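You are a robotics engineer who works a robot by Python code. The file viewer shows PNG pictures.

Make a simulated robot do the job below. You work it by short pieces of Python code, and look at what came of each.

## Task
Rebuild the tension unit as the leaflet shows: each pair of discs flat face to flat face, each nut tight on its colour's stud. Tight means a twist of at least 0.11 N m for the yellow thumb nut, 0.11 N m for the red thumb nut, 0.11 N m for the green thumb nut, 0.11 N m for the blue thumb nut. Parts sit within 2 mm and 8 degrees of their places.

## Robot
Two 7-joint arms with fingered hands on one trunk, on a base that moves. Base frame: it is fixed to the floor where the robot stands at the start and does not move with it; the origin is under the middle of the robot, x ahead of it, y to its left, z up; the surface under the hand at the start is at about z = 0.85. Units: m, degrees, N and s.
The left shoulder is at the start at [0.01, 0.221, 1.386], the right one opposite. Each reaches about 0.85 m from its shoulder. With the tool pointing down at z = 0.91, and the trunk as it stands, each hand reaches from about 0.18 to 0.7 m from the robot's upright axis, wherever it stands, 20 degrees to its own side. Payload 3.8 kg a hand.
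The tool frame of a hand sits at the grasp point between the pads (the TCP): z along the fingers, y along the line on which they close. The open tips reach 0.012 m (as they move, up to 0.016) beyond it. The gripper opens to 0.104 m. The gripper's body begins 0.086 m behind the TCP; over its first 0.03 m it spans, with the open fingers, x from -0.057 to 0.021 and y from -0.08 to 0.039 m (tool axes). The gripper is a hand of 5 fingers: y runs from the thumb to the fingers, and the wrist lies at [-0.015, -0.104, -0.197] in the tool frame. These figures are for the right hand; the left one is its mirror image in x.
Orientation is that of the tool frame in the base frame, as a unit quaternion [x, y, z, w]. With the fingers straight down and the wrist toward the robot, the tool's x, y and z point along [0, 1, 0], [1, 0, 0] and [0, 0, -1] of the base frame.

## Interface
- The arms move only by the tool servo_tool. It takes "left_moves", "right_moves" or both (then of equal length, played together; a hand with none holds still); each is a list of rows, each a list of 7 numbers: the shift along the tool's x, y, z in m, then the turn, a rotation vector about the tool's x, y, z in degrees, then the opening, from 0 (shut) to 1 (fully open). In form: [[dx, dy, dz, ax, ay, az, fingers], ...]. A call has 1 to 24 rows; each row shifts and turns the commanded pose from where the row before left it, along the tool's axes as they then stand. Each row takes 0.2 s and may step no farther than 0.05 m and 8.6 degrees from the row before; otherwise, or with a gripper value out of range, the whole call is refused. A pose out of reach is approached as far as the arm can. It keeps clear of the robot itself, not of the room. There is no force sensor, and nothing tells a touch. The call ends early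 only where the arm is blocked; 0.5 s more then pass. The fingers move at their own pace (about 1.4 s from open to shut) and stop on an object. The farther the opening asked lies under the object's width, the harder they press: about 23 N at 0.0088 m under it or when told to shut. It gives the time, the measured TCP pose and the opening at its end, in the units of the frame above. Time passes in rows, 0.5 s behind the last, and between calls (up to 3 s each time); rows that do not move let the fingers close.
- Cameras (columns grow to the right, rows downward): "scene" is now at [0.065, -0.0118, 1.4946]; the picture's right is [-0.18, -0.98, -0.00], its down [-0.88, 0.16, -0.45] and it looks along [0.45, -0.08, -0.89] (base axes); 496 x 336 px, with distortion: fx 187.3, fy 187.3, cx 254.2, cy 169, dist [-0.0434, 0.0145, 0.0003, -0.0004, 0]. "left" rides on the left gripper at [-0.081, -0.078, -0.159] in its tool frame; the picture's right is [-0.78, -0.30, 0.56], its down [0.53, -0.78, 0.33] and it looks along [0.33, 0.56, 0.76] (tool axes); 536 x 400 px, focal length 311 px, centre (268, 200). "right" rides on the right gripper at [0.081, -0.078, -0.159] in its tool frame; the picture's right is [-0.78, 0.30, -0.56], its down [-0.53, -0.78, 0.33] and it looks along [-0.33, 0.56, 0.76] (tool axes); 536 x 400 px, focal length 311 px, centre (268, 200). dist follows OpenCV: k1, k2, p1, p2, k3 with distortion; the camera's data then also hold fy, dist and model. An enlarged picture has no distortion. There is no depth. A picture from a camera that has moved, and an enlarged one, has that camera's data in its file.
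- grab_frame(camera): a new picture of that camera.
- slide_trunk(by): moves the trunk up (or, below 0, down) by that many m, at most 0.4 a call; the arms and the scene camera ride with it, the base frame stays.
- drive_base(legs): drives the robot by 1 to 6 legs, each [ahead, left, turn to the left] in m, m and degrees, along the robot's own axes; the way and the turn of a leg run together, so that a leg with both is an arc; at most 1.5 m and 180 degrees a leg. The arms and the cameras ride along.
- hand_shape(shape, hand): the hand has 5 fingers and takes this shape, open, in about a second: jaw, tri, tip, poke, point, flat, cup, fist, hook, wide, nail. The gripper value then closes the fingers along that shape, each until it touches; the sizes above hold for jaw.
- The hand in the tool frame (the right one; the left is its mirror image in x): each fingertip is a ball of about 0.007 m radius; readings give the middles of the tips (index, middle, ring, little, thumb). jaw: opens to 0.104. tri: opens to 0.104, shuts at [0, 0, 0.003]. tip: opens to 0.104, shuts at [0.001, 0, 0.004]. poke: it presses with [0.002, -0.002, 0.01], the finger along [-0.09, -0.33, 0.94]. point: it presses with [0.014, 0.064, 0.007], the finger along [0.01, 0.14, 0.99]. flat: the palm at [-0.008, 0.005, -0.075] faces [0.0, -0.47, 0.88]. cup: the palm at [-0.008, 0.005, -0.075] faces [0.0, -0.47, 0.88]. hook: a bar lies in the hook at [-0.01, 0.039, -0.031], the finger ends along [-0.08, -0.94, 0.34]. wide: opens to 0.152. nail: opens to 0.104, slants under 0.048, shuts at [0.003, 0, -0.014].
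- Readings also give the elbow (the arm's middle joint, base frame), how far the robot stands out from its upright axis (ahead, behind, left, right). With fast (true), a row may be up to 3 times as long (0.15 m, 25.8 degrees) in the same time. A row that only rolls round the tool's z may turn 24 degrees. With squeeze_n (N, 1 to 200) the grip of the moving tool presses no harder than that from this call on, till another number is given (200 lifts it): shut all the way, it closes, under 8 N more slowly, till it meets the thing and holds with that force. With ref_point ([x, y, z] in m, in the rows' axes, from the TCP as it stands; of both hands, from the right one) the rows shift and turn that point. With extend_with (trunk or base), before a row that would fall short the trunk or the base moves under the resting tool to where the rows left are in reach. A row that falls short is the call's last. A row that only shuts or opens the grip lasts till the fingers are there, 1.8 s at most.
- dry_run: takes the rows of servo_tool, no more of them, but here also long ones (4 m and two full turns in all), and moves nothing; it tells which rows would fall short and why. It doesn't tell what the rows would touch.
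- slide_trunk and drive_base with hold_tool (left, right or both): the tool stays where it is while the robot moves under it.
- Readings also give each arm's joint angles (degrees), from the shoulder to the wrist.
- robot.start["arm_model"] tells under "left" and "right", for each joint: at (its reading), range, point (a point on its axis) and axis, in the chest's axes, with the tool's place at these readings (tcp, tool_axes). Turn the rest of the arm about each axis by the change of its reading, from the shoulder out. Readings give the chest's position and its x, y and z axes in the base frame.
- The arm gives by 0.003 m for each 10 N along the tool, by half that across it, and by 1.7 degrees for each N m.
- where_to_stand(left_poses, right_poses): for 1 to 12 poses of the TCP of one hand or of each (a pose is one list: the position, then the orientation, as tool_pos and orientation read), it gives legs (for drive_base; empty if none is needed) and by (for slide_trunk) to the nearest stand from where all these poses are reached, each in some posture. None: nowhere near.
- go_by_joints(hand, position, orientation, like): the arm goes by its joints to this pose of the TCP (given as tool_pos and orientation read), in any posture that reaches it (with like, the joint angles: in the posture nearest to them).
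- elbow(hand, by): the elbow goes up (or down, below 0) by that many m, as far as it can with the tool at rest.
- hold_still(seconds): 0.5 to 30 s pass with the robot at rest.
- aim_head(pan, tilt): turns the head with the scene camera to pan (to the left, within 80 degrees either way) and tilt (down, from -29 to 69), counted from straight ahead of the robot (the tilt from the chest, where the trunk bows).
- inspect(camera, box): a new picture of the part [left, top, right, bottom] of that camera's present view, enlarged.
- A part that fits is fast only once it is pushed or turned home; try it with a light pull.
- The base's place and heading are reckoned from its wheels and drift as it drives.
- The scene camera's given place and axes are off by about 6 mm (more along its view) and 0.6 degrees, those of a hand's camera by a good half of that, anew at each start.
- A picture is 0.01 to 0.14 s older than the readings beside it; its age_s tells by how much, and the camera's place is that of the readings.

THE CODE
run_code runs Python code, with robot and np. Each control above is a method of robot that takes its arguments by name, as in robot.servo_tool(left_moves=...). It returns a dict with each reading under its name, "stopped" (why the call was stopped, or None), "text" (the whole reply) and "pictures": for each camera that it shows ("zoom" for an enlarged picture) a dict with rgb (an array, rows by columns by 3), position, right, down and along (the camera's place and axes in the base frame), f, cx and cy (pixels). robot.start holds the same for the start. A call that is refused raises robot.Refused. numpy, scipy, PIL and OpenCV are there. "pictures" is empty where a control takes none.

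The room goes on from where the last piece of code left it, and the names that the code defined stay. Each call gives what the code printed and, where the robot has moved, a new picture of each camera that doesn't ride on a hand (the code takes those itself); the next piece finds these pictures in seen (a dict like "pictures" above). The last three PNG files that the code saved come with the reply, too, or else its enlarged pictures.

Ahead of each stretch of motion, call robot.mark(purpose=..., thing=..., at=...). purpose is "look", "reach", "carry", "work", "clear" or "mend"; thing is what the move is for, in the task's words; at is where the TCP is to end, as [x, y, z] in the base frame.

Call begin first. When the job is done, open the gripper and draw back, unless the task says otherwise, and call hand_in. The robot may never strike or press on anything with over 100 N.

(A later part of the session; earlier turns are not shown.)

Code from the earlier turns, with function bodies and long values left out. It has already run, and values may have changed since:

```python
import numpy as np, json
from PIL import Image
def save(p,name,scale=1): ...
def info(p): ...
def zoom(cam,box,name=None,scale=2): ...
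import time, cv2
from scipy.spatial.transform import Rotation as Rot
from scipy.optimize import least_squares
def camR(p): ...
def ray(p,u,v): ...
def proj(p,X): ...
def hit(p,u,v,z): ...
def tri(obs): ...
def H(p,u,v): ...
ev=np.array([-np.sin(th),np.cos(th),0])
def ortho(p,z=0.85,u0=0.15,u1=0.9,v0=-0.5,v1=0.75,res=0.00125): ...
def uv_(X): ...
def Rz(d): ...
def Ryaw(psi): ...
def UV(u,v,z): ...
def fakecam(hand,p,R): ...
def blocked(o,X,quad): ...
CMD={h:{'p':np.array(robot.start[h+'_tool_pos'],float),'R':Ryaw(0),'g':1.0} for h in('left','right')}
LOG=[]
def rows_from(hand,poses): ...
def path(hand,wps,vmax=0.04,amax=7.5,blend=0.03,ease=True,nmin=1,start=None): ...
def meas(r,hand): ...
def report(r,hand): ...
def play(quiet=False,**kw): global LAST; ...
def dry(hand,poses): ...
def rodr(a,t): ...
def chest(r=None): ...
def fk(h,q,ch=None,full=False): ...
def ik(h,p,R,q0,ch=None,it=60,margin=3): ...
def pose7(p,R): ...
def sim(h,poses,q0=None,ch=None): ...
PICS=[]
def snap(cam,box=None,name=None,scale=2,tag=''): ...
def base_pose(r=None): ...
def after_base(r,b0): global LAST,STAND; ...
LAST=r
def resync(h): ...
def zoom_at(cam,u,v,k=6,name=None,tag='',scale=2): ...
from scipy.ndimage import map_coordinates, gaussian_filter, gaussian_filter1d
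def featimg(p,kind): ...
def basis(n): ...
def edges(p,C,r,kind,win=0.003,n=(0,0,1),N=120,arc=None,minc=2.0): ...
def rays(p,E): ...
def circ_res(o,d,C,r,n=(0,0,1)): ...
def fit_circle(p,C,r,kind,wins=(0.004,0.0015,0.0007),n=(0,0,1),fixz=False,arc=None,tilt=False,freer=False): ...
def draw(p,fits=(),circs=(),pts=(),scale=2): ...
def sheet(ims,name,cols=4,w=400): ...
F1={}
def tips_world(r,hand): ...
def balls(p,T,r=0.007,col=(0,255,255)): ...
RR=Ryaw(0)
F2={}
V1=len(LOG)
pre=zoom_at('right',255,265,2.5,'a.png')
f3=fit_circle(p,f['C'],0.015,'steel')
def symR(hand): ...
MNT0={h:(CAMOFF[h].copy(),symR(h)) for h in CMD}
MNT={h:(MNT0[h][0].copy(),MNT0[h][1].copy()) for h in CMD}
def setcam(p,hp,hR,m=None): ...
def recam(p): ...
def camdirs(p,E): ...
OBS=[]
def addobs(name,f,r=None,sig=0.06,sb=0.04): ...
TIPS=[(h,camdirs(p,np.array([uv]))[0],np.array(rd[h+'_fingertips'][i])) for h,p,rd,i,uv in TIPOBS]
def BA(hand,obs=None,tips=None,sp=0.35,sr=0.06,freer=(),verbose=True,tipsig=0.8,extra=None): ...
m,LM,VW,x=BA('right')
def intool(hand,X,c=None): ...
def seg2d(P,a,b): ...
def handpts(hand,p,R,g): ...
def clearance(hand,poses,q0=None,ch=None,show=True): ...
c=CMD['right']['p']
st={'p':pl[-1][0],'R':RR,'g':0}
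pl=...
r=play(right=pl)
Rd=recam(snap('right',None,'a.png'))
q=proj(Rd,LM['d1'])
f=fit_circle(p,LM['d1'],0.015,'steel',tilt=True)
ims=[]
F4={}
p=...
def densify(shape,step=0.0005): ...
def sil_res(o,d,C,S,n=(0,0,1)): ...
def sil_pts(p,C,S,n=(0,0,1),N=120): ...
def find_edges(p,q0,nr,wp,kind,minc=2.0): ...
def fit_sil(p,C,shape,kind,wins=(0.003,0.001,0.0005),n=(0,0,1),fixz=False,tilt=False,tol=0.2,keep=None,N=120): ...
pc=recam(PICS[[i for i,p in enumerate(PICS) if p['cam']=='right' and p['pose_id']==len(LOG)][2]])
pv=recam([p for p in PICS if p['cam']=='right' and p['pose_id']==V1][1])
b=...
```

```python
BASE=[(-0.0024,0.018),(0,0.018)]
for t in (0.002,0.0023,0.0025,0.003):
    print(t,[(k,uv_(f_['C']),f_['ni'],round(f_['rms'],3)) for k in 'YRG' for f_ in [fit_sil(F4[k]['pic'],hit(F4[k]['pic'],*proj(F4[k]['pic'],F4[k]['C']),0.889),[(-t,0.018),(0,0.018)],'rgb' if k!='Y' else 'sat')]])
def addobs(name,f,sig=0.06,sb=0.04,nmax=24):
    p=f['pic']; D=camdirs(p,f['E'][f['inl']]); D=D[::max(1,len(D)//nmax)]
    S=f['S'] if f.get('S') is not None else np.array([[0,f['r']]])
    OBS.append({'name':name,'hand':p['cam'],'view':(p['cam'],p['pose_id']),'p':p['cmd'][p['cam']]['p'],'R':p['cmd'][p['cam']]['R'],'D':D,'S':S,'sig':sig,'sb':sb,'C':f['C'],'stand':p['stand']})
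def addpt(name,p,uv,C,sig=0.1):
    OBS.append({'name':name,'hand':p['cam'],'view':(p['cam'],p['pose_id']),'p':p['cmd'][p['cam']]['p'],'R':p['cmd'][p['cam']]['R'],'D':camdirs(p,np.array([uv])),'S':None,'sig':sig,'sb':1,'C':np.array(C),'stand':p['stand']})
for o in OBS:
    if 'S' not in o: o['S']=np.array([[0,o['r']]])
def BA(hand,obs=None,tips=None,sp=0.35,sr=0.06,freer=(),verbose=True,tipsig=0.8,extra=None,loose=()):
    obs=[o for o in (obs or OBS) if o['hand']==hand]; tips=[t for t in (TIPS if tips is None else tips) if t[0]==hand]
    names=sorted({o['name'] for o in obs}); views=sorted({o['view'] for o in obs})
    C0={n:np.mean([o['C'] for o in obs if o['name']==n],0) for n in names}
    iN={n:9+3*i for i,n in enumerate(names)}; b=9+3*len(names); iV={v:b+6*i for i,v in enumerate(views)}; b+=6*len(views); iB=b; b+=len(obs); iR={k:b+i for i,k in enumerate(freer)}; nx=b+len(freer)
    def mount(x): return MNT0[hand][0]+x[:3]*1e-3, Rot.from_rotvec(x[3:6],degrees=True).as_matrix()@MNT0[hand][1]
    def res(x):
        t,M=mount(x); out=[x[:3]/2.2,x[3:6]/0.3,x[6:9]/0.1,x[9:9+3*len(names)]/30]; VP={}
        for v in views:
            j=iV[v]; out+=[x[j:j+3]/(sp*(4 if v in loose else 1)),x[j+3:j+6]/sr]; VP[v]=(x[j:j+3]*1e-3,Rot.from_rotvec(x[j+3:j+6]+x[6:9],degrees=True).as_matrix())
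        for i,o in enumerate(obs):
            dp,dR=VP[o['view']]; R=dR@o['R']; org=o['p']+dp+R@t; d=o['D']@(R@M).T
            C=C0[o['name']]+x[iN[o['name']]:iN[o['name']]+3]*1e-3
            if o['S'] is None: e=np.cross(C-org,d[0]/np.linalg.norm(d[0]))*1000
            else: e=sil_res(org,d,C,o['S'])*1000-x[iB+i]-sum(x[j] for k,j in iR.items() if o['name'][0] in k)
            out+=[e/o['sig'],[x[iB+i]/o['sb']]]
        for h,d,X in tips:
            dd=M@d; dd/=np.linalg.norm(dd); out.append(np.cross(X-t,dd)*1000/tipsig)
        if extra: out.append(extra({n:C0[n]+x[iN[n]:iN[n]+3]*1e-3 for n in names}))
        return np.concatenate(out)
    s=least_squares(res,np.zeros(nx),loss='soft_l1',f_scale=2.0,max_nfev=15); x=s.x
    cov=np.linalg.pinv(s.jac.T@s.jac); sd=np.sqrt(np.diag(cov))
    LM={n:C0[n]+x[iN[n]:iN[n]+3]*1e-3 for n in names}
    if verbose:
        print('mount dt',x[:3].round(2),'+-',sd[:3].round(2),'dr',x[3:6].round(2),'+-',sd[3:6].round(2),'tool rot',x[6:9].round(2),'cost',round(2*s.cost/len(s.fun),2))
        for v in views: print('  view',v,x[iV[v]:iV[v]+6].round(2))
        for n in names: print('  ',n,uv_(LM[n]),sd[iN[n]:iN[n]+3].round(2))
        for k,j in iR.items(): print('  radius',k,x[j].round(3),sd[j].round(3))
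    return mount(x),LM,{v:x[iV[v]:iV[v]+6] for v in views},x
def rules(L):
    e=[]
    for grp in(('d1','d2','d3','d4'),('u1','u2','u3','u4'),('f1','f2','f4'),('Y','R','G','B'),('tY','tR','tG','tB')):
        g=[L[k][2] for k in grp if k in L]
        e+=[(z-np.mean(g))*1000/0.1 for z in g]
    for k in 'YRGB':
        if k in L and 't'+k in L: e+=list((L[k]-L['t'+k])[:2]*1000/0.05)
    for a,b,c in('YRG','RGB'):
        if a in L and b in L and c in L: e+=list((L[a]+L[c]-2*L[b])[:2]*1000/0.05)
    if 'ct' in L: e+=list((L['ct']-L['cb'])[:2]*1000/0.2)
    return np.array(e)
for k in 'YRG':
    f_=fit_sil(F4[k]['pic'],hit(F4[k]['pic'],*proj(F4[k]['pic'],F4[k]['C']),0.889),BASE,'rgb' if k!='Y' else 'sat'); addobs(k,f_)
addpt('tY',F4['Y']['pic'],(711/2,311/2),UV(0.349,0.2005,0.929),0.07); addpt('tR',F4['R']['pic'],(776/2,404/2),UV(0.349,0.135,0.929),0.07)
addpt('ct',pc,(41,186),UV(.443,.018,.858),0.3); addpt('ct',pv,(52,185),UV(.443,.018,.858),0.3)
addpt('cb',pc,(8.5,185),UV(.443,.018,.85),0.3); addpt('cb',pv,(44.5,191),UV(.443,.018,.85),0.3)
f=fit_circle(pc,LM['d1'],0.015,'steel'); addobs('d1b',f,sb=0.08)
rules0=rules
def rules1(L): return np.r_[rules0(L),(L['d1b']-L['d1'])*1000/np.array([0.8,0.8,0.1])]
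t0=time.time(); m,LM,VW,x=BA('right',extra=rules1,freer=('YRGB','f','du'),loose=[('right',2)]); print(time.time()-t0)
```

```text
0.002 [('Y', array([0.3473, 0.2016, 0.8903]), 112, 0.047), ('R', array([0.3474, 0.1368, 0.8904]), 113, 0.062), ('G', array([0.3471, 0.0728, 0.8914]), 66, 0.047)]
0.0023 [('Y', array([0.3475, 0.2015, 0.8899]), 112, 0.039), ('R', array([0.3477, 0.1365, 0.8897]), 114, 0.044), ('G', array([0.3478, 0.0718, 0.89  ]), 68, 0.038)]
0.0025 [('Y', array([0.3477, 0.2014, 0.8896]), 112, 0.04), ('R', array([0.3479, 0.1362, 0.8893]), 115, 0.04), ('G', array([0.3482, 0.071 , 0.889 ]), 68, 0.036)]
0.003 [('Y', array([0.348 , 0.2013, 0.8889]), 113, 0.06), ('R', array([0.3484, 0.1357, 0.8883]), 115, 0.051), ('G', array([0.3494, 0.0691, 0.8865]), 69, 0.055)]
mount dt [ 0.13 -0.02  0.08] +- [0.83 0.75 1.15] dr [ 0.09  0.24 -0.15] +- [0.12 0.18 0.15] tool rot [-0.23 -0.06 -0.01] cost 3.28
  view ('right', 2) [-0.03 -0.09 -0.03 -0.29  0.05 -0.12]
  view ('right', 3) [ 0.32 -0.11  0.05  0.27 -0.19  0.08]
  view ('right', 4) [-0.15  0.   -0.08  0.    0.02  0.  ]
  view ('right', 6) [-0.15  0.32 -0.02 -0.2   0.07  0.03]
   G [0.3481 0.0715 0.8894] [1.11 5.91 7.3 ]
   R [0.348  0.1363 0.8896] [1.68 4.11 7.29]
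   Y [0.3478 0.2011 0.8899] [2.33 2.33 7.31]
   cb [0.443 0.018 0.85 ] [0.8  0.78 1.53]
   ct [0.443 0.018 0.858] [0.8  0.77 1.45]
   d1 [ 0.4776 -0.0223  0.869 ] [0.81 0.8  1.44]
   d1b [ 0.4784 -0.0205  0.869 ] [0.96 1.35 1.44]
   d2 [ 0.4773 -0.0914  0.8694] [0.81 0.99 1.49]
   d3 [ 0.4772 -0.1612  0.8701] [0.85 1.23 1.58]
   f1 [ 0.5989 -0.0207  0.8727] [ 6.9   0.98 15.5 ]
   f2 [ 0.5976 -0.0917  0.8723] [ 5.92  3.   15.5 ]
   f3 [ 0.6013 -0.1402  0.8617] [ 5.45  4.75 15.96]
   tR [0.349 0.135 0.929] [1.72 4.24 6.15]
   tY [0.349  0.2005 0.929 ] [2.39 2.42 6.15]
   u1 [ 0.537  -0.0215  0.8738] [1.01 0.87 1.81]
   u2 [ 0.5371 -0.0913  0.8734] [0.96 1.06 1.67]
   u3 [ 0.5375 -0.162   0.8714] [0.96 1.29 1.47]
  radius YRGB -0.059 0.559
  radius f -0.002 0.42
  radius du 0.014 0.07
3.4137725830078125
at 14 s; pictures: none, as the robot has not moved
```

```python
class _S: pass
def gn(res,x0,it=6,c=2.5):
    x=x0.copy()
    for k in range(it):
        r0=res(x); J=np.empty((len(r0),len(x)))
        for j in range(len(x)):
            y=x.copy(); y[j]+=1e-3; J[:,j]=(res(y)-r0)/1e-3
        w=np.ones(len(r0)) if k<2 else 1/np.sqrt(np.maximum(1,np.abs(r0)/c))
        dx=np.linalg.lstsq(J*w[:,None],-r0*w,rcond=None)[0]; x+=dx
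        if k>=2 and np.abs(dx).max()<0.005: break
    s=_S(); s.x=x; s.jac=J*w[:,None]; s.fun=res(x); s.cost=0.5*((s.fun*w)**2).sum(); return s
def BA(hand,obs=None,tips=None,sp=0.35,sr=0.06,freer=(),verbose=True,tipsig=0.8,extra=None,loose=()):
    obs=[o for o in (obs or OBS) if o['hand']==hand]; tips=[t for t in (TIPS if tips is None else tips) if t[0]==hand]
    names=sorted({o['name'] for o in obs}); views=sorted({o['view'] for o in obs})
    C0={n:np.mean([o['C'] for o in obs if o['name']==n],0) for n in names}
    iN={n:9+3*i for i,n in enumerate(names)}; b=9+3*len(names); iV={v:b+6*i for i,v in enumerate(views)}; b+=6*len(views); iB=b; b+=len(obs); iR={k:b+i for i,k in enumerate(freer)}; nx=b+len(freer)
    def mount(x): return MNT0[hand][0]+x[:3]*1e-3, Rot.from_rotvec(x[3:6],degrees=True).as_matrix()@MNT0[hand][1]
    def res(x):
        t,M=mount(x); out=[x[:3]/2.2,x[3:6]/0.3,x[6:9]/0.1,x[9:9+3*len(names)]/30,x[b:]/0.5]; VP={}
        for v in views:
            j=iV[v]; out+=[x[j:j+3]/(sp*(4 if v in loose else 1)),x[j+3:j+6]/sr]; VP[v]=(x[j:j+3]*1e-3,Rot.from_rotvec(x[j+3:j+6]+x[6:9],degrees=True).as_matrix())
        for i,o in enumerate(obs):
            dp,dR=VP[o['view']]; R=dR@o['R']; org=o['p']+dp+R@t; d=o['D']@(R@M).T
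            C=C0[o['name']]+x[iN[o['name']]:iN[o['name']]+3]*1e-3
            if o['S'] is None: e=np.cross(C-org,d[0]/np.linalg.norm(d[0]))*1000
            else: e=sil_res(org,d,C,o['S'])*1000-x[iB+i]-sum(x[j] for k,j in iR.items() if o['name'][0] in k)
            out+=[e/o['sig'],[x[iB+i]/o['sb']]]
        for h,d,X in tips:
            dd=M@d; dd/=np.linalg.norm(dd); out.append(np.cross(X-t,dd)*1000/tipsig)
        if extra: out.append(extra({n:C0[n]+x[iN[n]:iN[n]+3]*1e-3 for n in names}))
        return np.concatenate(out)
    s=gn(res,np.zeros(nx)); x=s.x
    cov=np.linalg.pinv(s.jac.T@s.jac); sd=np.sqrt(np.diag(cov))
    LM={n:C0[n]+x[iN[n]:iN[n]+3]*1e-3 for n in names}
    if verbose:
        print('mount dt',x[:3].round(2),'+-',sd[:3].round(2),'dr',x[3:6].round(2),'+-',sd[3:6].round(2),'tool rot',x[6:9].round(2),'cost',round(2*s.cost/len(s.fun),2))
        for v in views: print('  view',v,x[iV[v]:iV[v]+6].round(2))
        for n in names: print('  ',n,uv_(LM[n]),sd[iN[n]:iN[n]+3].round(2))
        for k,j in iR.items(): print('  radius',k,x[j].round(3),sd[j].round(3))
    return mount(x),LM,{v:x[iV[v]:iV[v]+6] for v in views},x
m,LM,VW,x=BA('right',extra=rules1,freer=('YRGB','f','du'),loose=[('right',2)])
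```

```text
mount dt [ 2.6   0.22 -0.59] +- [0.71 0.72 1.09] dr [ 0.19 -0.13  0.13] +- [0.11 0.11 0.14] tool rot [-0.03  0.02 -0.06] cost 0.33
  view ('right', 2) [-0.4  -1.55 -0.75  0.05  0.   -0.02]
  view ('right', 3) [ 0.48  0.21  0.   -0.    0.02  0.02]
  view ('right', 4) [-0.3   0.03 -0.12  0.   -0.02  0.  ]
  view ('right', 6) [-0.16 -0.15  0.15 -0.06  0.   -0.02]
   G [0.3448 0.0752 0.8953] [0.85 3.83 4.72]
   R [0.3451 0.1387 0.8953] [1.17 2.69 4.72]
   Y [0.3454 0.2023 0.8953] [1.56 1.59 4.73]
   cb [0.4419 0.0185 0.8508] [0.74 0.74 1.33]
   ct [0.4419 0.0185 0.8592] [0.74 0.74 1.32]
   d1 [ 0.4763 -0.0214  0.8706] [0.76 0.75 1.32]
   d1b [ 0.476  -0.0208  0.8705] [0.82 1.11 1.32]
   d2 [ 0.476  -0.0913  0.8706] [0.76 0.91 1.33]
   d3 [ 0.4757 -0.1611  0.8706] [0.79 1.11 1.33]
   f1 [ 0.5937 -0.0225  0.8831] [ 5.26  0.87 11.89]
   f2 [ 0.5919 -0.0917  0.8831] [ 4.51  2.33 11.89]
   f3 [ 0.5955 -0.1391  0.8722] [ 4.15  3.65 12.26]
   tR [0.3451 0.1387 0.9371] [1.17 2.69 3.89]
   tY [0.3454 0.2022 0.9372] [1.56 1.59 3.89]
   u1 [ 0.5362 -0.0217  0.8738] [0.88 0.8  1.34]
   u2 [ 0.5358 -0.0915  0.8738] [0.87 0.96 1.34]
   u3 [ 0.5355 -0.1614  0.8738] [0.88 1.16 1.33]
  radius YRGB -0.417 0.356
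  radius f -0.287 0.32
  radius du -0.007 0.061
at 14 s; pictures: none, as the robot has not moved
```

```python
MNT['right']=m
def toolcam(p): return setcam(p,np.zeros(3),np.eye(3))
def hitx(p,u,v,x): o,d=ray(toolcam(p),u,v); return o+d*(x-o[0])/d[0]
cur=[p for p in PICS if p['cam']=='right' and p['pose_id']==len(LOG)][1]
for x0 in (0.007,0.0085):
    print('shut idx DIP',hitx(cur,707/2,207/2,0.008+x0),'PIP',hitx(cur,840/2,77/2,0.008+x0+.001),'thumb IP',hitx(cur,722/2,403/2,x0+0.001))
    print('0.42 idx DIP',hitx(pre,620/2,42/2,0.009+x0),'thumb IP',hitx(pre,505/2,645/2,x0+0.001))
print(LOG[3][1]['right_fingertips'],LOG[5][1]['right_fingertips'])
pg=[p for p in PICS if p['cam']=='right' and p['pose_id']==5][0]; pgc=recam(pg)
c=pg['cmd']['right']; T=c['p']+np.array(pg['rd']['right_fingertips'])@c['R'].T
f=fit_circle(pgc,LM['d1'],0.015,'steel'); print(intool('right',f['C'],c))
Image.fromarray(draw(pgc,[f],circs=balls(pgc,T[[0,1,4]]),pts=T[[0,1,4]])).save('a.png')
pgc=recam(cur); c=cur['cmd']['right']; T=c['p']+np.array(cur['rd']['right_fingertips'])@c['R'].T
Image.fromarray(draw(pgc,circs=balls(pgc,T[[0,1,4]]),pts=T[[0,1,4]])).save('b.png')
```

```text
shut idx DIP [ 0.015   0.0108 -0.0073] PIP [ 0.016   0.0205 -0.0311] thumb IP [ 0.008  -0.0132 -0.0142]
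0.42 idx DIP [ 0.016   0.0382 -0.0081] thumb IP [ 0.008  -0.0389 -0.0164]
shut idx DIP [ 0.0165  0.0089 -0.0107] PIP [ 0.0175  0.0183 -0.034 ] thumb IP [ 0.0095 -0.0145 -0.0171]
0.42 idx DIP [ 0.0175  0.0356 -0.0115] thumb IP [ 0.0095 -0.0397 -0.0192]
[[0.009, 0.0288, 0.004], [-0.0085, 0.0294, 0.0033], [-0.0246, -0.0075, -0.0553], [-0.0359, -0.0085, -0.0619], [-0.0003, -0.0294, 0.0034]] [[0.008, 0.0032, 0.0043], [-0.009, 0.003, 0.0028], [-0.0251, -0.006, -0.0643], [-0.0358, -0.0071, -0.069], [-0.0004, -0.0042, 0.0028]]
[0.0019 0.0002 0.0043]
at 14 s; pictures: a.png, b.png
```

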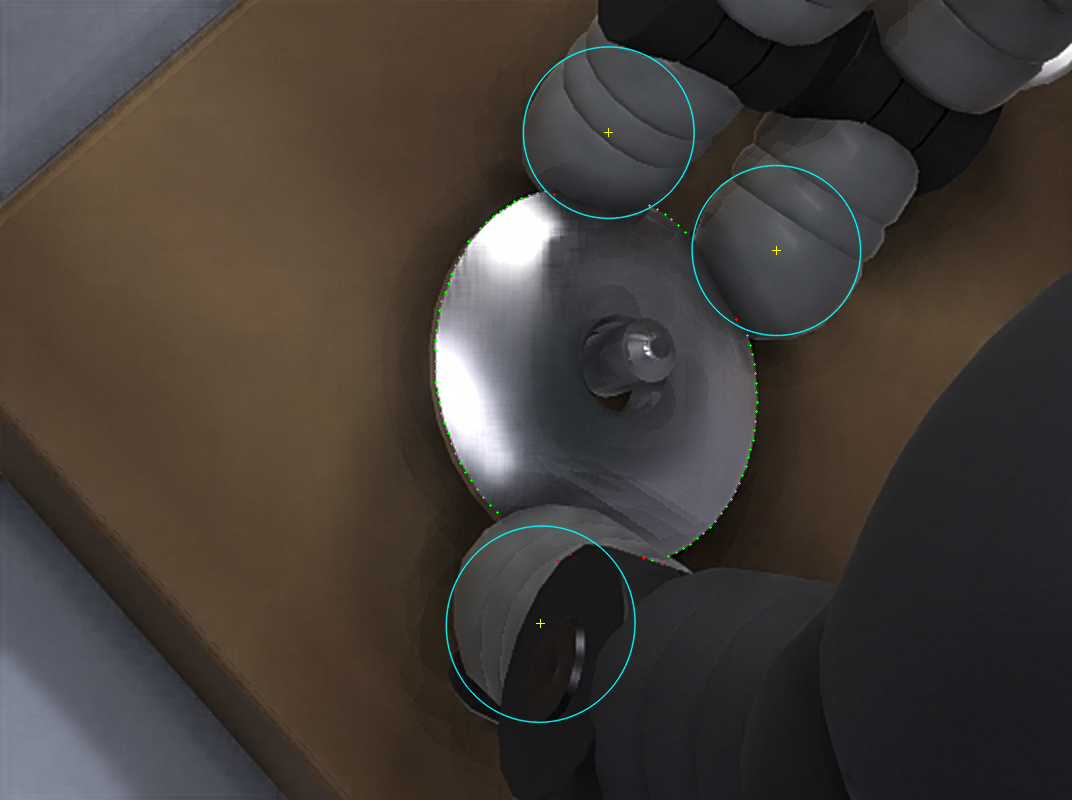

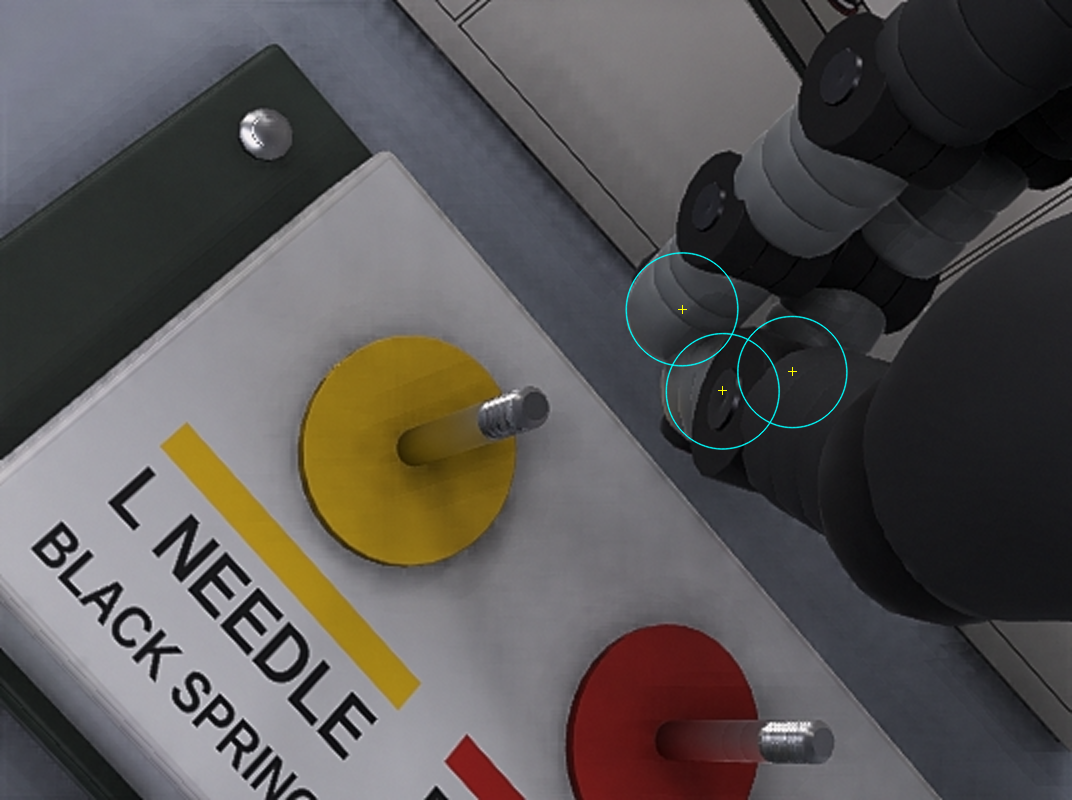

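```python
p0=recam(f3['pic']); p1=recam(pg)
for z in (0.877,0.878):
    print(z,uv_(hit(p0,608/2,368/2,z)),uv_(hit(p1,655/2,347/2,z)),uv_(hit(recam(F2['d1']['pic']),296,203,z)),uv_(hit(recam(F1['d1']['pic']),203*1.34,146*1.34,z)),uv_(hit(recam(pc),576/2,371/2,z)))
print(uv_(fit_circle(p0,LM['d1'],0.015,'steel')['C']),uv_(fit_circle(p1,LM['d1'],0.015,'steel')['C']))
for c,rd in LOG[2:]: print(uv_(c['right']['p']),np.round(1000*(uv_(np.array(rd['right_tool_pos']))-uv_(c['right']['p'])),1),rd['right_joint angles'])
```

```text
0.877 [ 0.4772 -0.0214  0.877 ] [ 0.4756 -0.0199  0.877 ] [ 0.4758 -0.0214  0.877 ] [ 0.4761 -0.0197  0.877 ] [ 0.4754 -0.0191  0.877 ]
0.878 [ 0.4765 -0.0211  0.878 ] [ 0.475  -0.0196  0.878 ] [ 0.4753 -0.0211  0.878 ] [ 0.476  -0.0199  0.878 ] [ 0.4746 -0.018   0.878 ]
[ 0.4768 -0.0214  0.8705] [ 0.4747 -0.02    0.8704]
[ 0.4774 -0.0212  0.915 ] [ 0.7  1.6 -0.4] [-15.6, 12.5, 12.4, 109.6, 20.3, -59.7, -8.3]
[ 0.4761 -0.0232  0.8737] [ 0.   1.4 -0.5] [-15.7, 12.0, 11.4, 102.7, 20.7, -52.7, -10.3]
[ 0.4751 -0.0219  0.8747] [ 1.7 -0.2 -0.5] [-15.8, 12.0, 11.4, 103.0, 20.6, -52.9, -10.2]
[0.355 0.195 0.97 ] [-0.9  0.3  0.4] [-11.0, 13.8, -31.0, 124.1, -14.7, -76.6, 34.3]
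at 14 s; pictures: none, as the robot has not moved
```

```python
D1=LM['d1b']*0.3+LM['d1']*0.7
def tcp_for(X,tool,R): return X-R@np.array(tool)
gp=tcp_for(D1,(0,0.0008,0.002),RR); print(uv_(gp))
pl=path('right',[(UV(0.385,0.015,0.975),RR,0.35),(gp+[0,0,0.06],RR,0.42),(gp+[0,0,0.022],RR,0.42)],vmax=0.045,blend=0.03)
b=clearance('right',pl); assert min(b[k][0] for k in('wall','L1','L2'))>0.008
robot.mark(purpose='mend',thing='rim-down disc',at=gp.tolist())
r=play(right=pl)
def look_circle(hand,X,r,kind,k=6,**kw):
    c=setcam({'cam':hand,'f':310.8,'cx':268.,'cy':200.},CMD[hand]['p'],CMD[hand]['R']); q=proj(c,X)
    p=recam(zoom_at(hand,*q,k)); return fit_circle(p,X,r,kind,**kw)
f=look_circle('right',D1,0.015,'steel'); print(uv_(f['C']),uv_(D1),f['ni'],f['rms'],intool('right',f['C'])); addobs('d1b',f)
Image.fromarray(draw(f['pic'],[f])).save('a.png')
```

```text
[ 0.4755 -0.0215  0.8726]
right clear {'wall': (0.064, 5, 38), 'L1': (0.025, 5, 5), 'L2': (0.127, 8, 1), 'ik': 0.0001} q end [-18.  39.  -5. 107.  23. -47.  19.]
right t 16.1 stop None uvz [ 0.4761 -0.023   0.8948] err mm [ 0.6 -1.5  0.2] rot [-0.08  0.08  0.16] w 0.0422 elbow [ 0.105  -0.2331  1.152 ] q [-18.2, 37.7, -3.5, 106.7, 23.8, -47.5, 17.5]
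[ 0.4766 -0.0189  0.8698] [ 0.4762 -0.0212  0.8706] 120 0.03466058662360254 [0.002  0.002  0.0247]
at 16 s; pictures: scene, a.png
```

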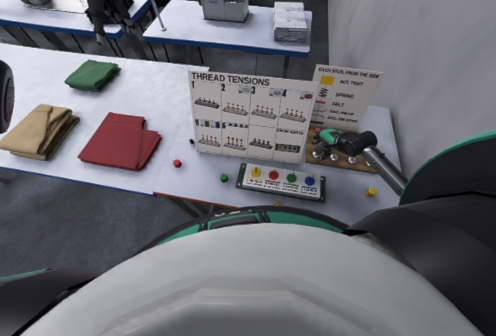

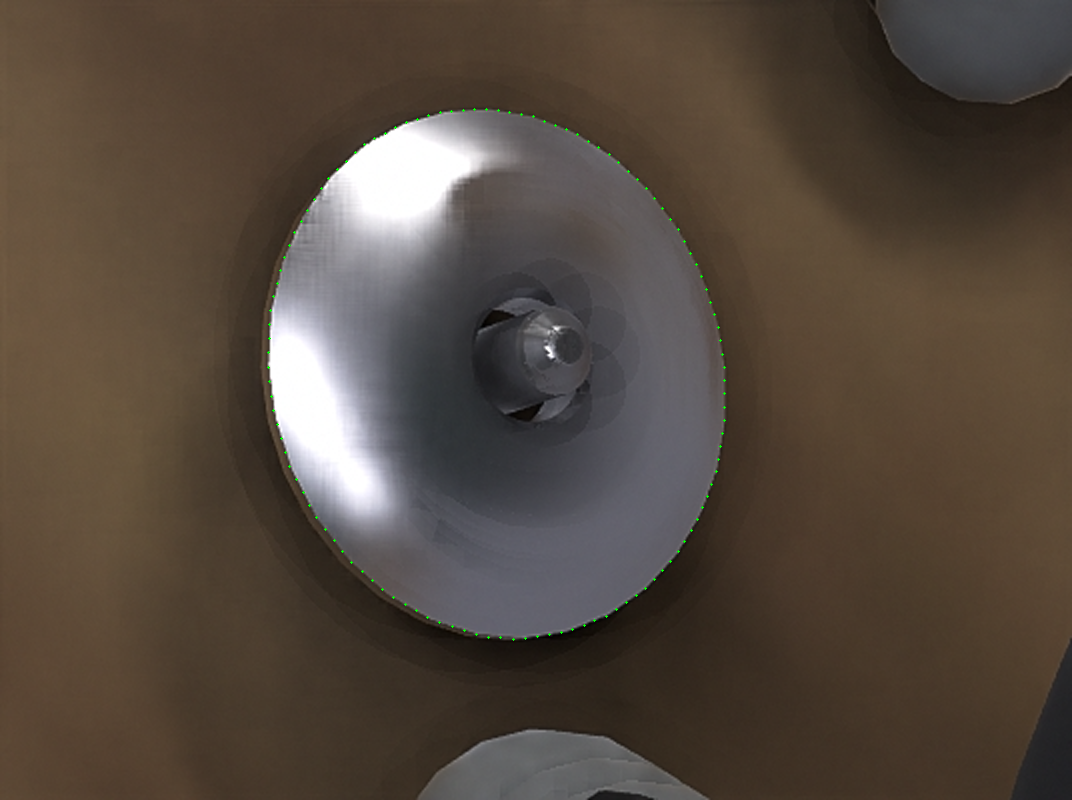

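```python
gp=tcp_for(f['C'],(0,0.0008,0.002),RR)
r=play(right=path('right',[(gp,RR,0.38)],vmax=0.014)); print(r['right_fingertips'])
f=look_circle('right',f['C'],0.015,'steel',k=4); print(uv_(f['C']),f['ni'],f['rms'],intool('right',f['C'])); 
def show_tips(hand,p,fits=(),name='a.png',circs=()):
    c=CMD[hand]; T=c['p']+np.array(LAST[hand+'_fingertips'])@c['R'].T
    Image.fromarray(draw(p,fits,circs=balls(p,T[[0,1,4]])+list(circs),pts=T[[0,1,4]])).save(name)
show_tips('right',f['pic'],[f])
```

```text
right t 17.4 stop None uvz [ 0.4771 -0.0198  0.8708] err mm [ 1.2 -0.6 -1. ] rot [0.   0.   0.16] w 0.0392 elbow [ 0.1046 -0.2285  1.1482] q [-16.7, 35.7, -5.6, 102.4, 22.2, -44.4, 16.9]
[[0.0101, 0.0262, 0.0037], [-0.0086, 0.0265, 0.0042], [-0.0247, -0.0061, -0.0556], [-0.0358, -0.0092, -0.062], [0.0002, -0.0279, 0.0034]]
[ 0.4765 -0.0202  0.8713] 120 0.04293679402122524 [-0.0012  0.0002  0.0005]
at 17 s; pictures: scene, a.png
```

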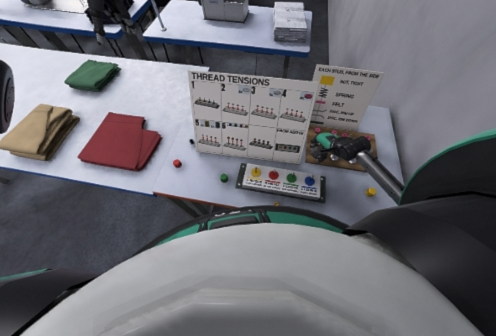

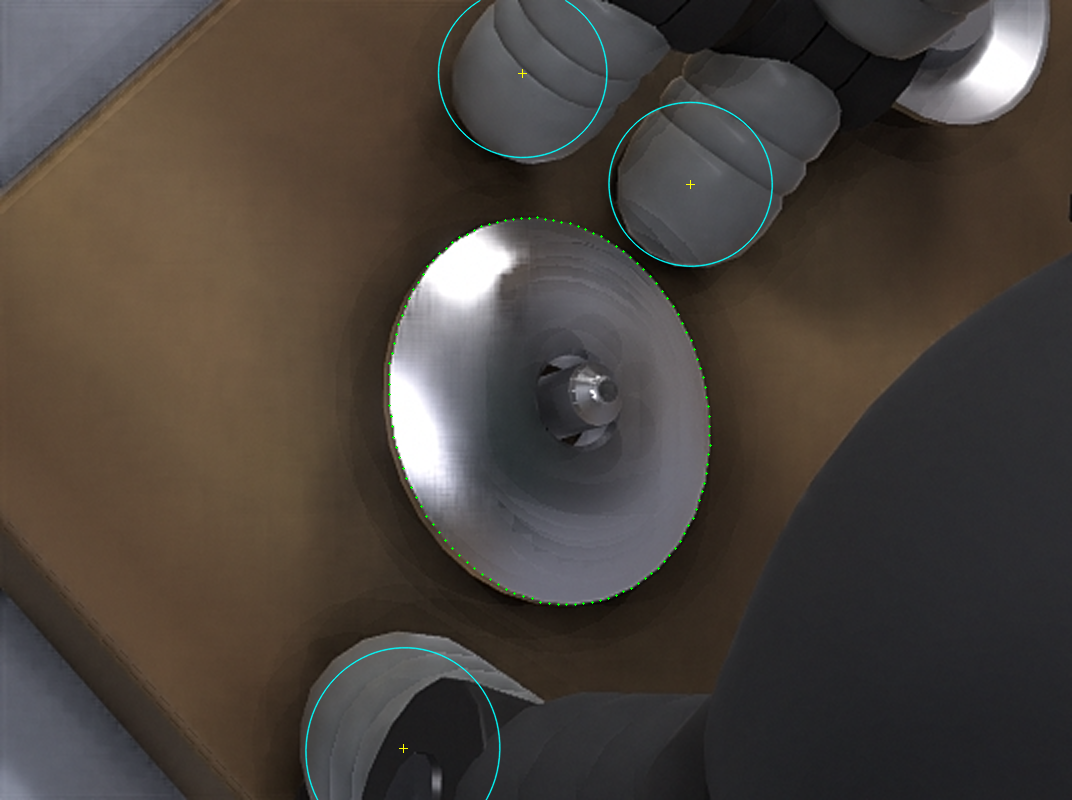

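```python
c=CMD['right']['p'].copy()
r=play(right=[(c,RR,0.0)],squeeze_n=5); print(r['right_fingertips'])
f=look_circle('right',f['C'],0.015,'steel',k=4,tilt=True); print(f['ni'],f['rms'],intool('right',f['C']),f['n']); show_tips('right',f['pic'],[f],'a.png')
```

```text
right t 19.7 stop None uvz [ 0.4754 -0.0187  0.8717] err mm [-0.5  0.5 -0.1] rot [0.   0.   0.16] w 0.017 elbow [ 0.1046 -0.2285  1.1482] q [-16.7, 35.6, -5.6, 102.6, 22.0, -44.7, 17.0]
[[0.0076, 0.0117, 0.0031], [-0.0088, 0.0128, 0.0028], [-0.0252, -0.0048, -0.0611], [-0.0363, -0.0073, -0.0672], [-0.0008, -0.0155, 0.0021]]
Traceback (most recent call last):
  File "code38", line 4, in <module>
    f=look_circle('right',f['C'],0.015,'steel',k=4,tilt=True); print(f['ni'],f['rms'],intool('right',f['C']),f['n']); show_tips('right',f['pic'],[f],'a.png')
                                                                     ~^^^^^^
TypeError: 'NoneType' object is not subscriptable
at 20 s; pictures: scene, 107_zoom.png
```

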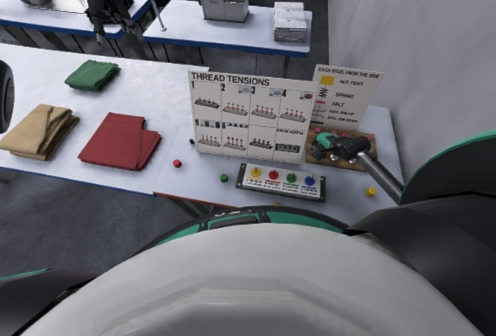

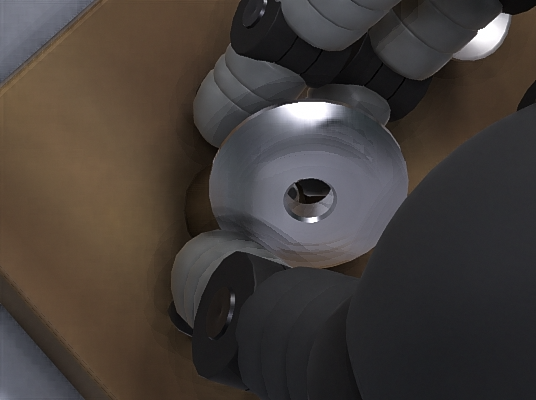

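```python
p=recam(zoom_at('right',258,258,5,'a.png')); Sx=snap('scene'); q=proj(Sx,D1+0.011*ev); ps=zoom_at('scene',*q,6,'b.png')
print(p['f'],p['cx'],p['cy'])
pp=snap('right',[200,180,380,330],'c.png')
```

```text
1542.3 317.6 -87.9
at 20 s; pictures: a.png, b.png, c.png
```

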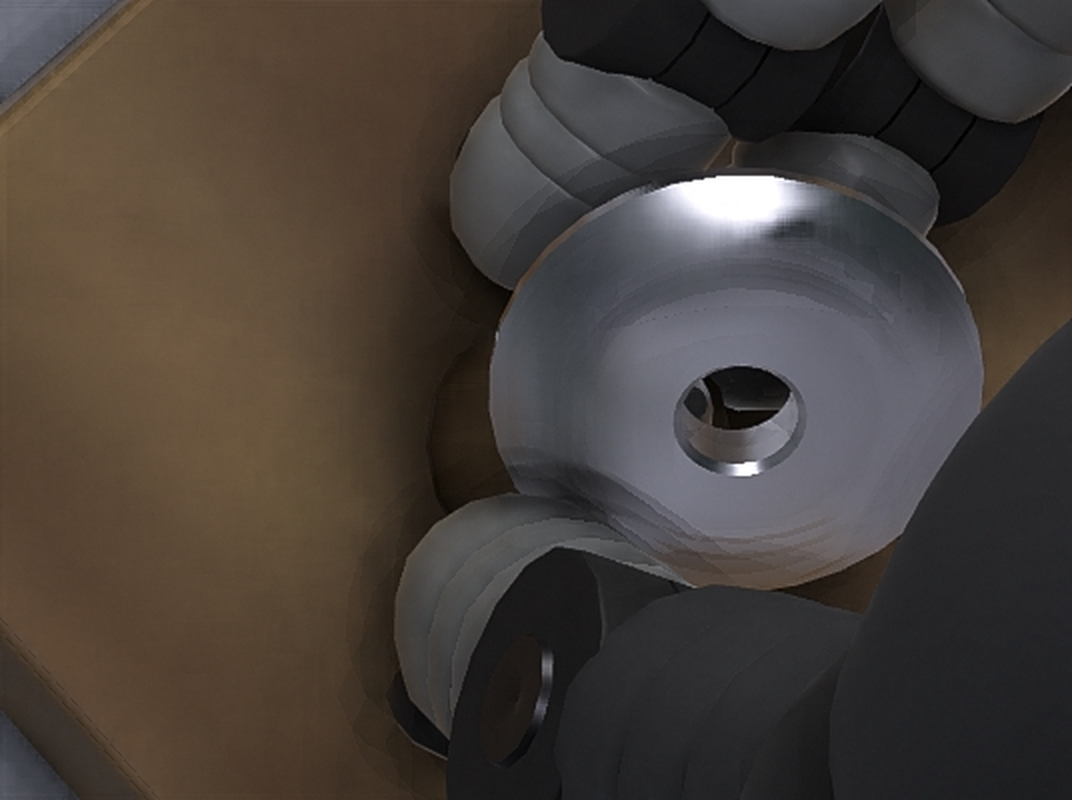

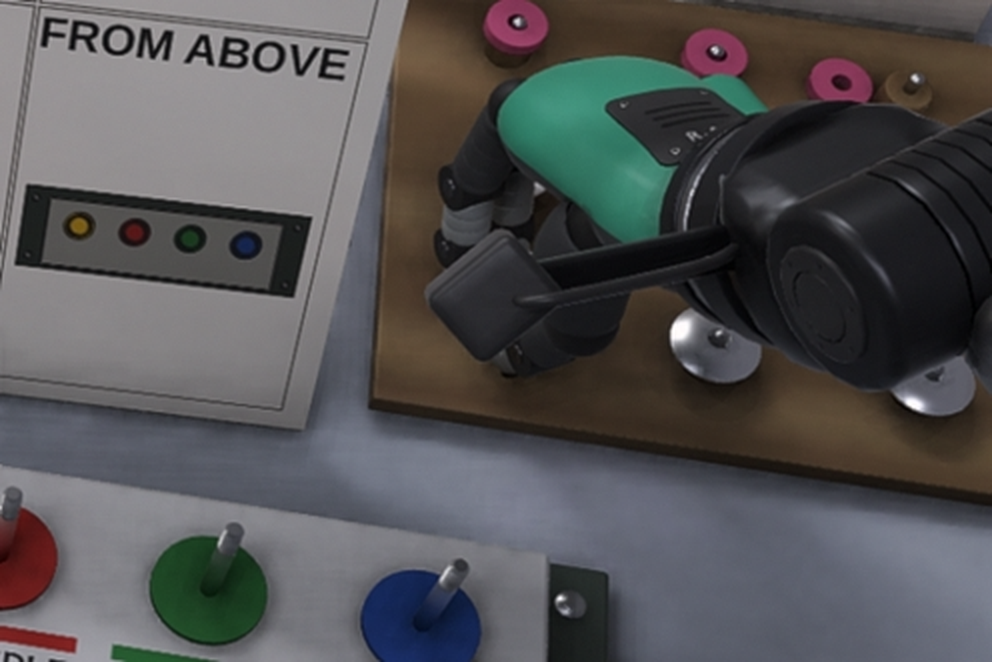

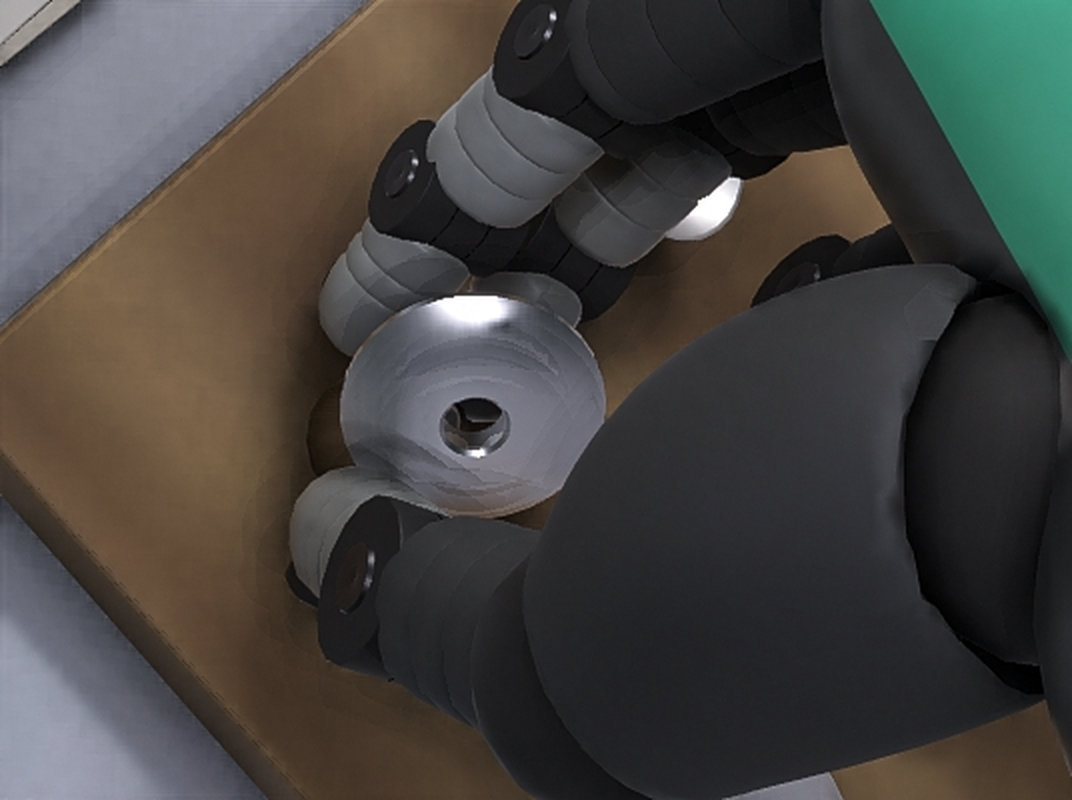

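```python
E=np.array([(490,390),(497,335),(530,265),(580,217),(640,187),(740,173),(820,180),(880,203),(935,243),(970,300),(983,370),(505,470),(760,589),(830,574),(885,547)])/2
o,d=rays(p,E); oc,dc=ray(p,737/2,381/2)
Rc_=camR(p)
for sgn in (1,-1):
    n0=-dc*np.cos(0.57)+sgn*Rc_[:,1]*np.sin(0.57); C0=oc+dc*0.185
    def un(x): n=n0+x[3:6]; return C0+x[:3]*1e-3,0.015,n/np.linalg.norm(n)
    s=least_squares(lambda x:np.r_[circ_res(o,d,*un(x))*1000,x[3:6]@n0],np.zeros(6)); C,_,n=un(s.x)
    print('tool',intool('right',C)*1000,'n tool',RR.T@n,'tilt',np.degrees(np.arccos(n[2])),'rms',np.sqrt((s.fun**2).mean()),'hole px',proj(p,C+n*0.0032)*2)
    if sgn==1: Cd,nd=C,n
print('peg tip in tool',intool('right',hit(p,697/2,402/2,0.878))*1000)
```

```text
tool [ -1.6154   0.2939 -10.3635] n tool [ 0.0762 -0.8069 -0.5857] tilt 54.1468775012937 rms 0.12436939681892396 hole px [739.9395 417.4589]
tool [ -0.9876   1.1778 -10.582 ] n tool [ 0.6719  0.1163 -0.7315] tilt 42.99055102214353 rms 0.13564574103247842 hole px [732.0945 338.2055]
peg tip in tool [-1.6645  0.1854 -6.1674]
at 20 s; pictures: none, as the robot has not moved
```

```python
robot.mark(purpose='mend',thing='rim-down disc',at=c.tolist())
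r=play(right=[(c,RR,0.21),(c,RR,0.24)]); print(r['right_fingertips'])
p=recam(zoom_at('right',252,262,4,'a.png'))
```

```text
right t 21.1 stop None uvz [ 0.4754 -0.0183  0.8715] err mm [-0.5  0.9 -0.3] rot [0.   0.   0.16] w 0.0266 elbow [ 0.1074 -0.2255  1.1477] q [-16.7, 35.6, -5.7, 102.5, 22.0, -44.6, 16.9]
[[0.0097, 0.0186, 0.0032], [-0.0094, 0.0185, 0.0031], [-0.0245, -0.0065, -0.0579], [-0.0371, -0.0071, -0.0637], [-0.0005, -0.02, 0.0036]]
at 21 s; pictures: scene, a.png
```

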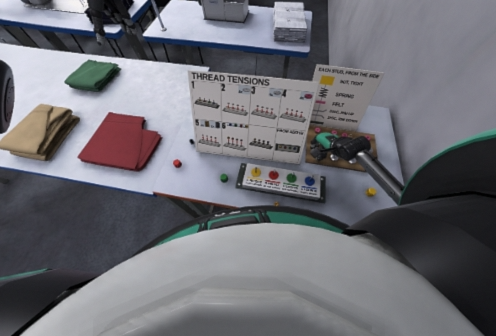

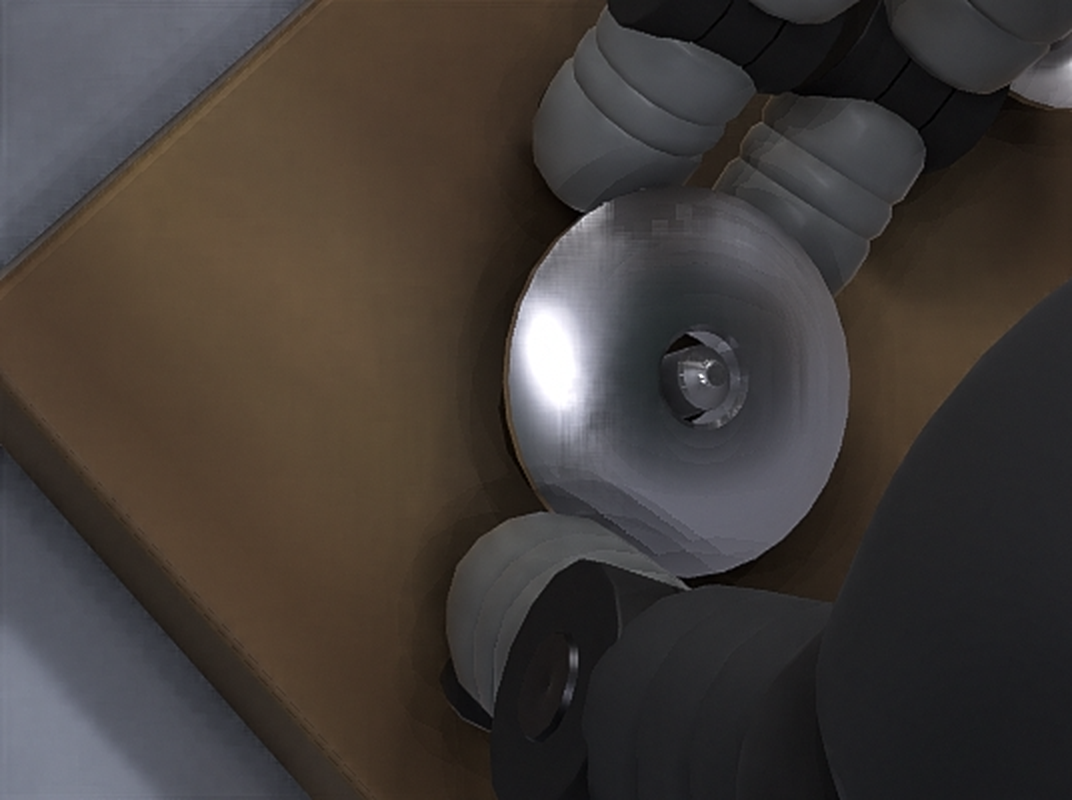

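```python
def fit_pts(p,E,r,n0=(0,0,1),z0=0.875):
    E=np.array(E,float); o,d=rays(p,E); C0=hit(p,*E.mean(0),z0); n0=np.array(n0,float)
    def un(x): n=n0+np.r_[x[3:5],0]; return C0+x[:3]*1e-3,r,n/np.linalg.norm(n)
    s=least_squares(lambda x:circ_res(o,d,*un(x))*1000,np.zeros(5)); C,_,n=un(s.x); return C,n
C,n=fit_pts(p,np.array([(510,380),(522,290),(560,228),(610,198),(680,187),(770,212),(830,280),(849,380),(830,480),(770,553),(700,577),(530,470)])/2,0.015)
f=fit_circle(p,C,0.015,'rgb',wins=(0.0005,0.0004),n=n,tilt=True); print(intool('right',C)*1000,RR.T@n,intool('right',f['C'])*1000,RR.T@f['n'],np.degrees(np.arccos(f['n'][2])),f['ni'],f['rms'])
show_tips('right',p,[f])
```

```text
[-1.6616  0.4569 -2.2737] [ 0.052  -0.1698 -0.9841] [-2.3948  0.8137 -0.7099] [ 0.0441 -0.2214 -0.9742] 13.047063279774607 103 0.07020363759996917
at 21 s; pictures: a.png
```

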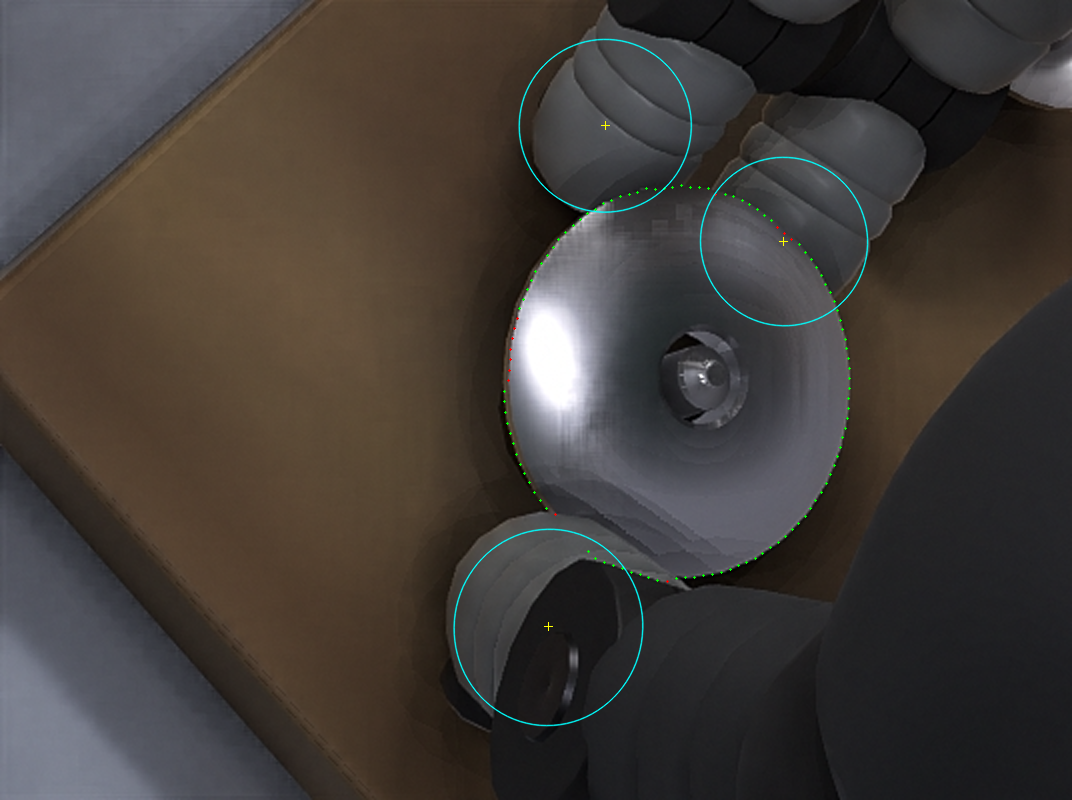

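```python
c2=c+RR@np.array([-0.0016,0.0,-0.0015])
r=play(right=[(c,RR,0.30),(c2,RR,0.335)]); print(r['right_fingertips'])
f=look_circle('right',D1+[0,0,0.0005],0.015,'steel',k=4,tilt=True); print(f['ni'],f['rms'],intool('right',f['C'])*1000,RR.T@f['n']); show_tips('right',f['pic'],[f],'a.png')
f=fit_circle(f['pic'],f['C'],0.015,'steel'); print(intool('right',f['C'])*1000,uv_(f['C']))
```

```text
right t 22.1 stop None uvz [ 0.4777 -0.0204  0.8719] err mm [ 1.3  0.3 -1.4] rot [0.   0.   0.16] w 0.0354 elbow [ 0.1057 -0.2273  1.1484] q [-16.6, 35.9, -5.6, 102.4, 22.5, -44.6, 16.8]
[[0.0088, 0.0249, 0.0039], [-0.0087, 0.0255, 0.0043], [-0.0253, -0.0066, -0.056], [-0.0363, -0.0074, -0.0617], [-0.0002, -0.025, 0.0028]]
116 0.045627307418472124 [-0.3165 -0.6139  1.7135] [-0.0005  0.0041 -1.    ]
[-0.4112 -0.5406  1.8901] [ 0.4761 -0.0212  0.8714]
at 22 s; pictures: scene, a.png
```

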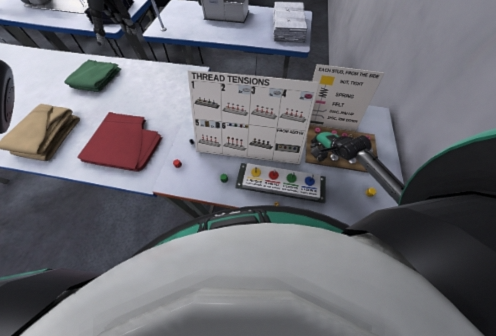

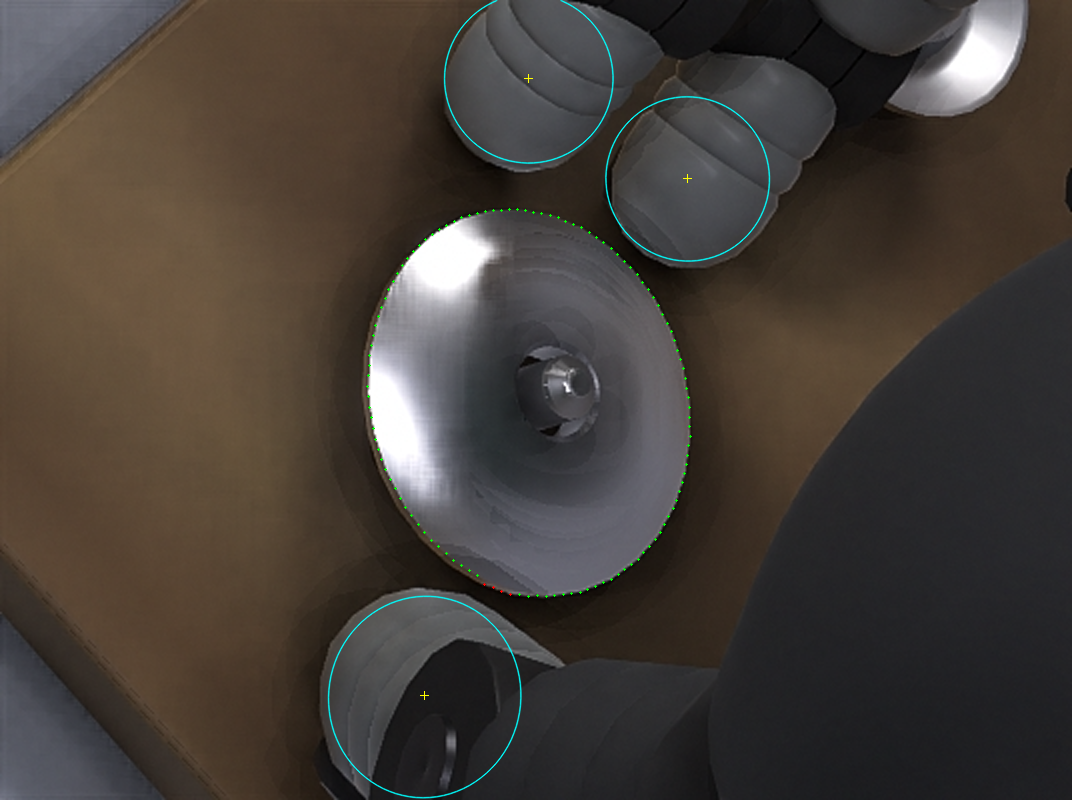

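```python
def disc_in_hand(hand='right',r=0.015,tool0=(0,0.001,0.001),kind='steel',name='a.png',k=4,n0=(0,0,1)):
    c=CMD[hand]; X=c['p']+c['R']@np.array(tool0)
    f=look_circle(hand,X,r,kind,k=k,tilt=True,n=n0)
    if f is None: save(PICS[-1],name,2); print('no fit'); return None
    print('in tool mm',(intool(hand,f['C'])*1000).round(2),'n tool',(c['R'].T@f['n']).round(3),'tilt',round(float(np.degrees(np.arccos(f['n'][2]))),1),'ni',f['ni'],'rms',round(f['rms'],3))
    show_tips(hand,f['pic'],[f],name); return f
c3=c2+RR@np.array([0,-0.0015,0])
robot.mark(purpose='mend',thing='rim-down disc',at=c3.tolist())
r=play(right=[(c3,RR,0.30),(c3,RR,0.24)],squeeze_n=1.5); print(r['right_fingertips'])
f=disc_in_hand()
```

```text
right t 23.8 stop None uvz [ 0.4764 -0.0216  0.8725] err mm [ 1.4 -0.4 -0.8] rot [0.   0.   0.16] w 0.0264 elbow [ 0.1035 -0.2274  1.1488] q [-17.0, 35.9, -5.4, 102.7, 22.4, -44.6, 16.9]
[[0.0092, 0.0195, 0.0035], [-0.0087, 0.0196, 0.004], [-0.0252, -0.0073, -0.0574], [-0.0356, -0.0083, -0.0626], [0.0001, -0.0213, 0.003]]
in tool mm [ 0.02 -0.26  1.78] n tool [-0.001  0.006 -1.   ] tilt 0.3 ni 84 rms 0.042
at 24 s; pictures: scene, a.png
```

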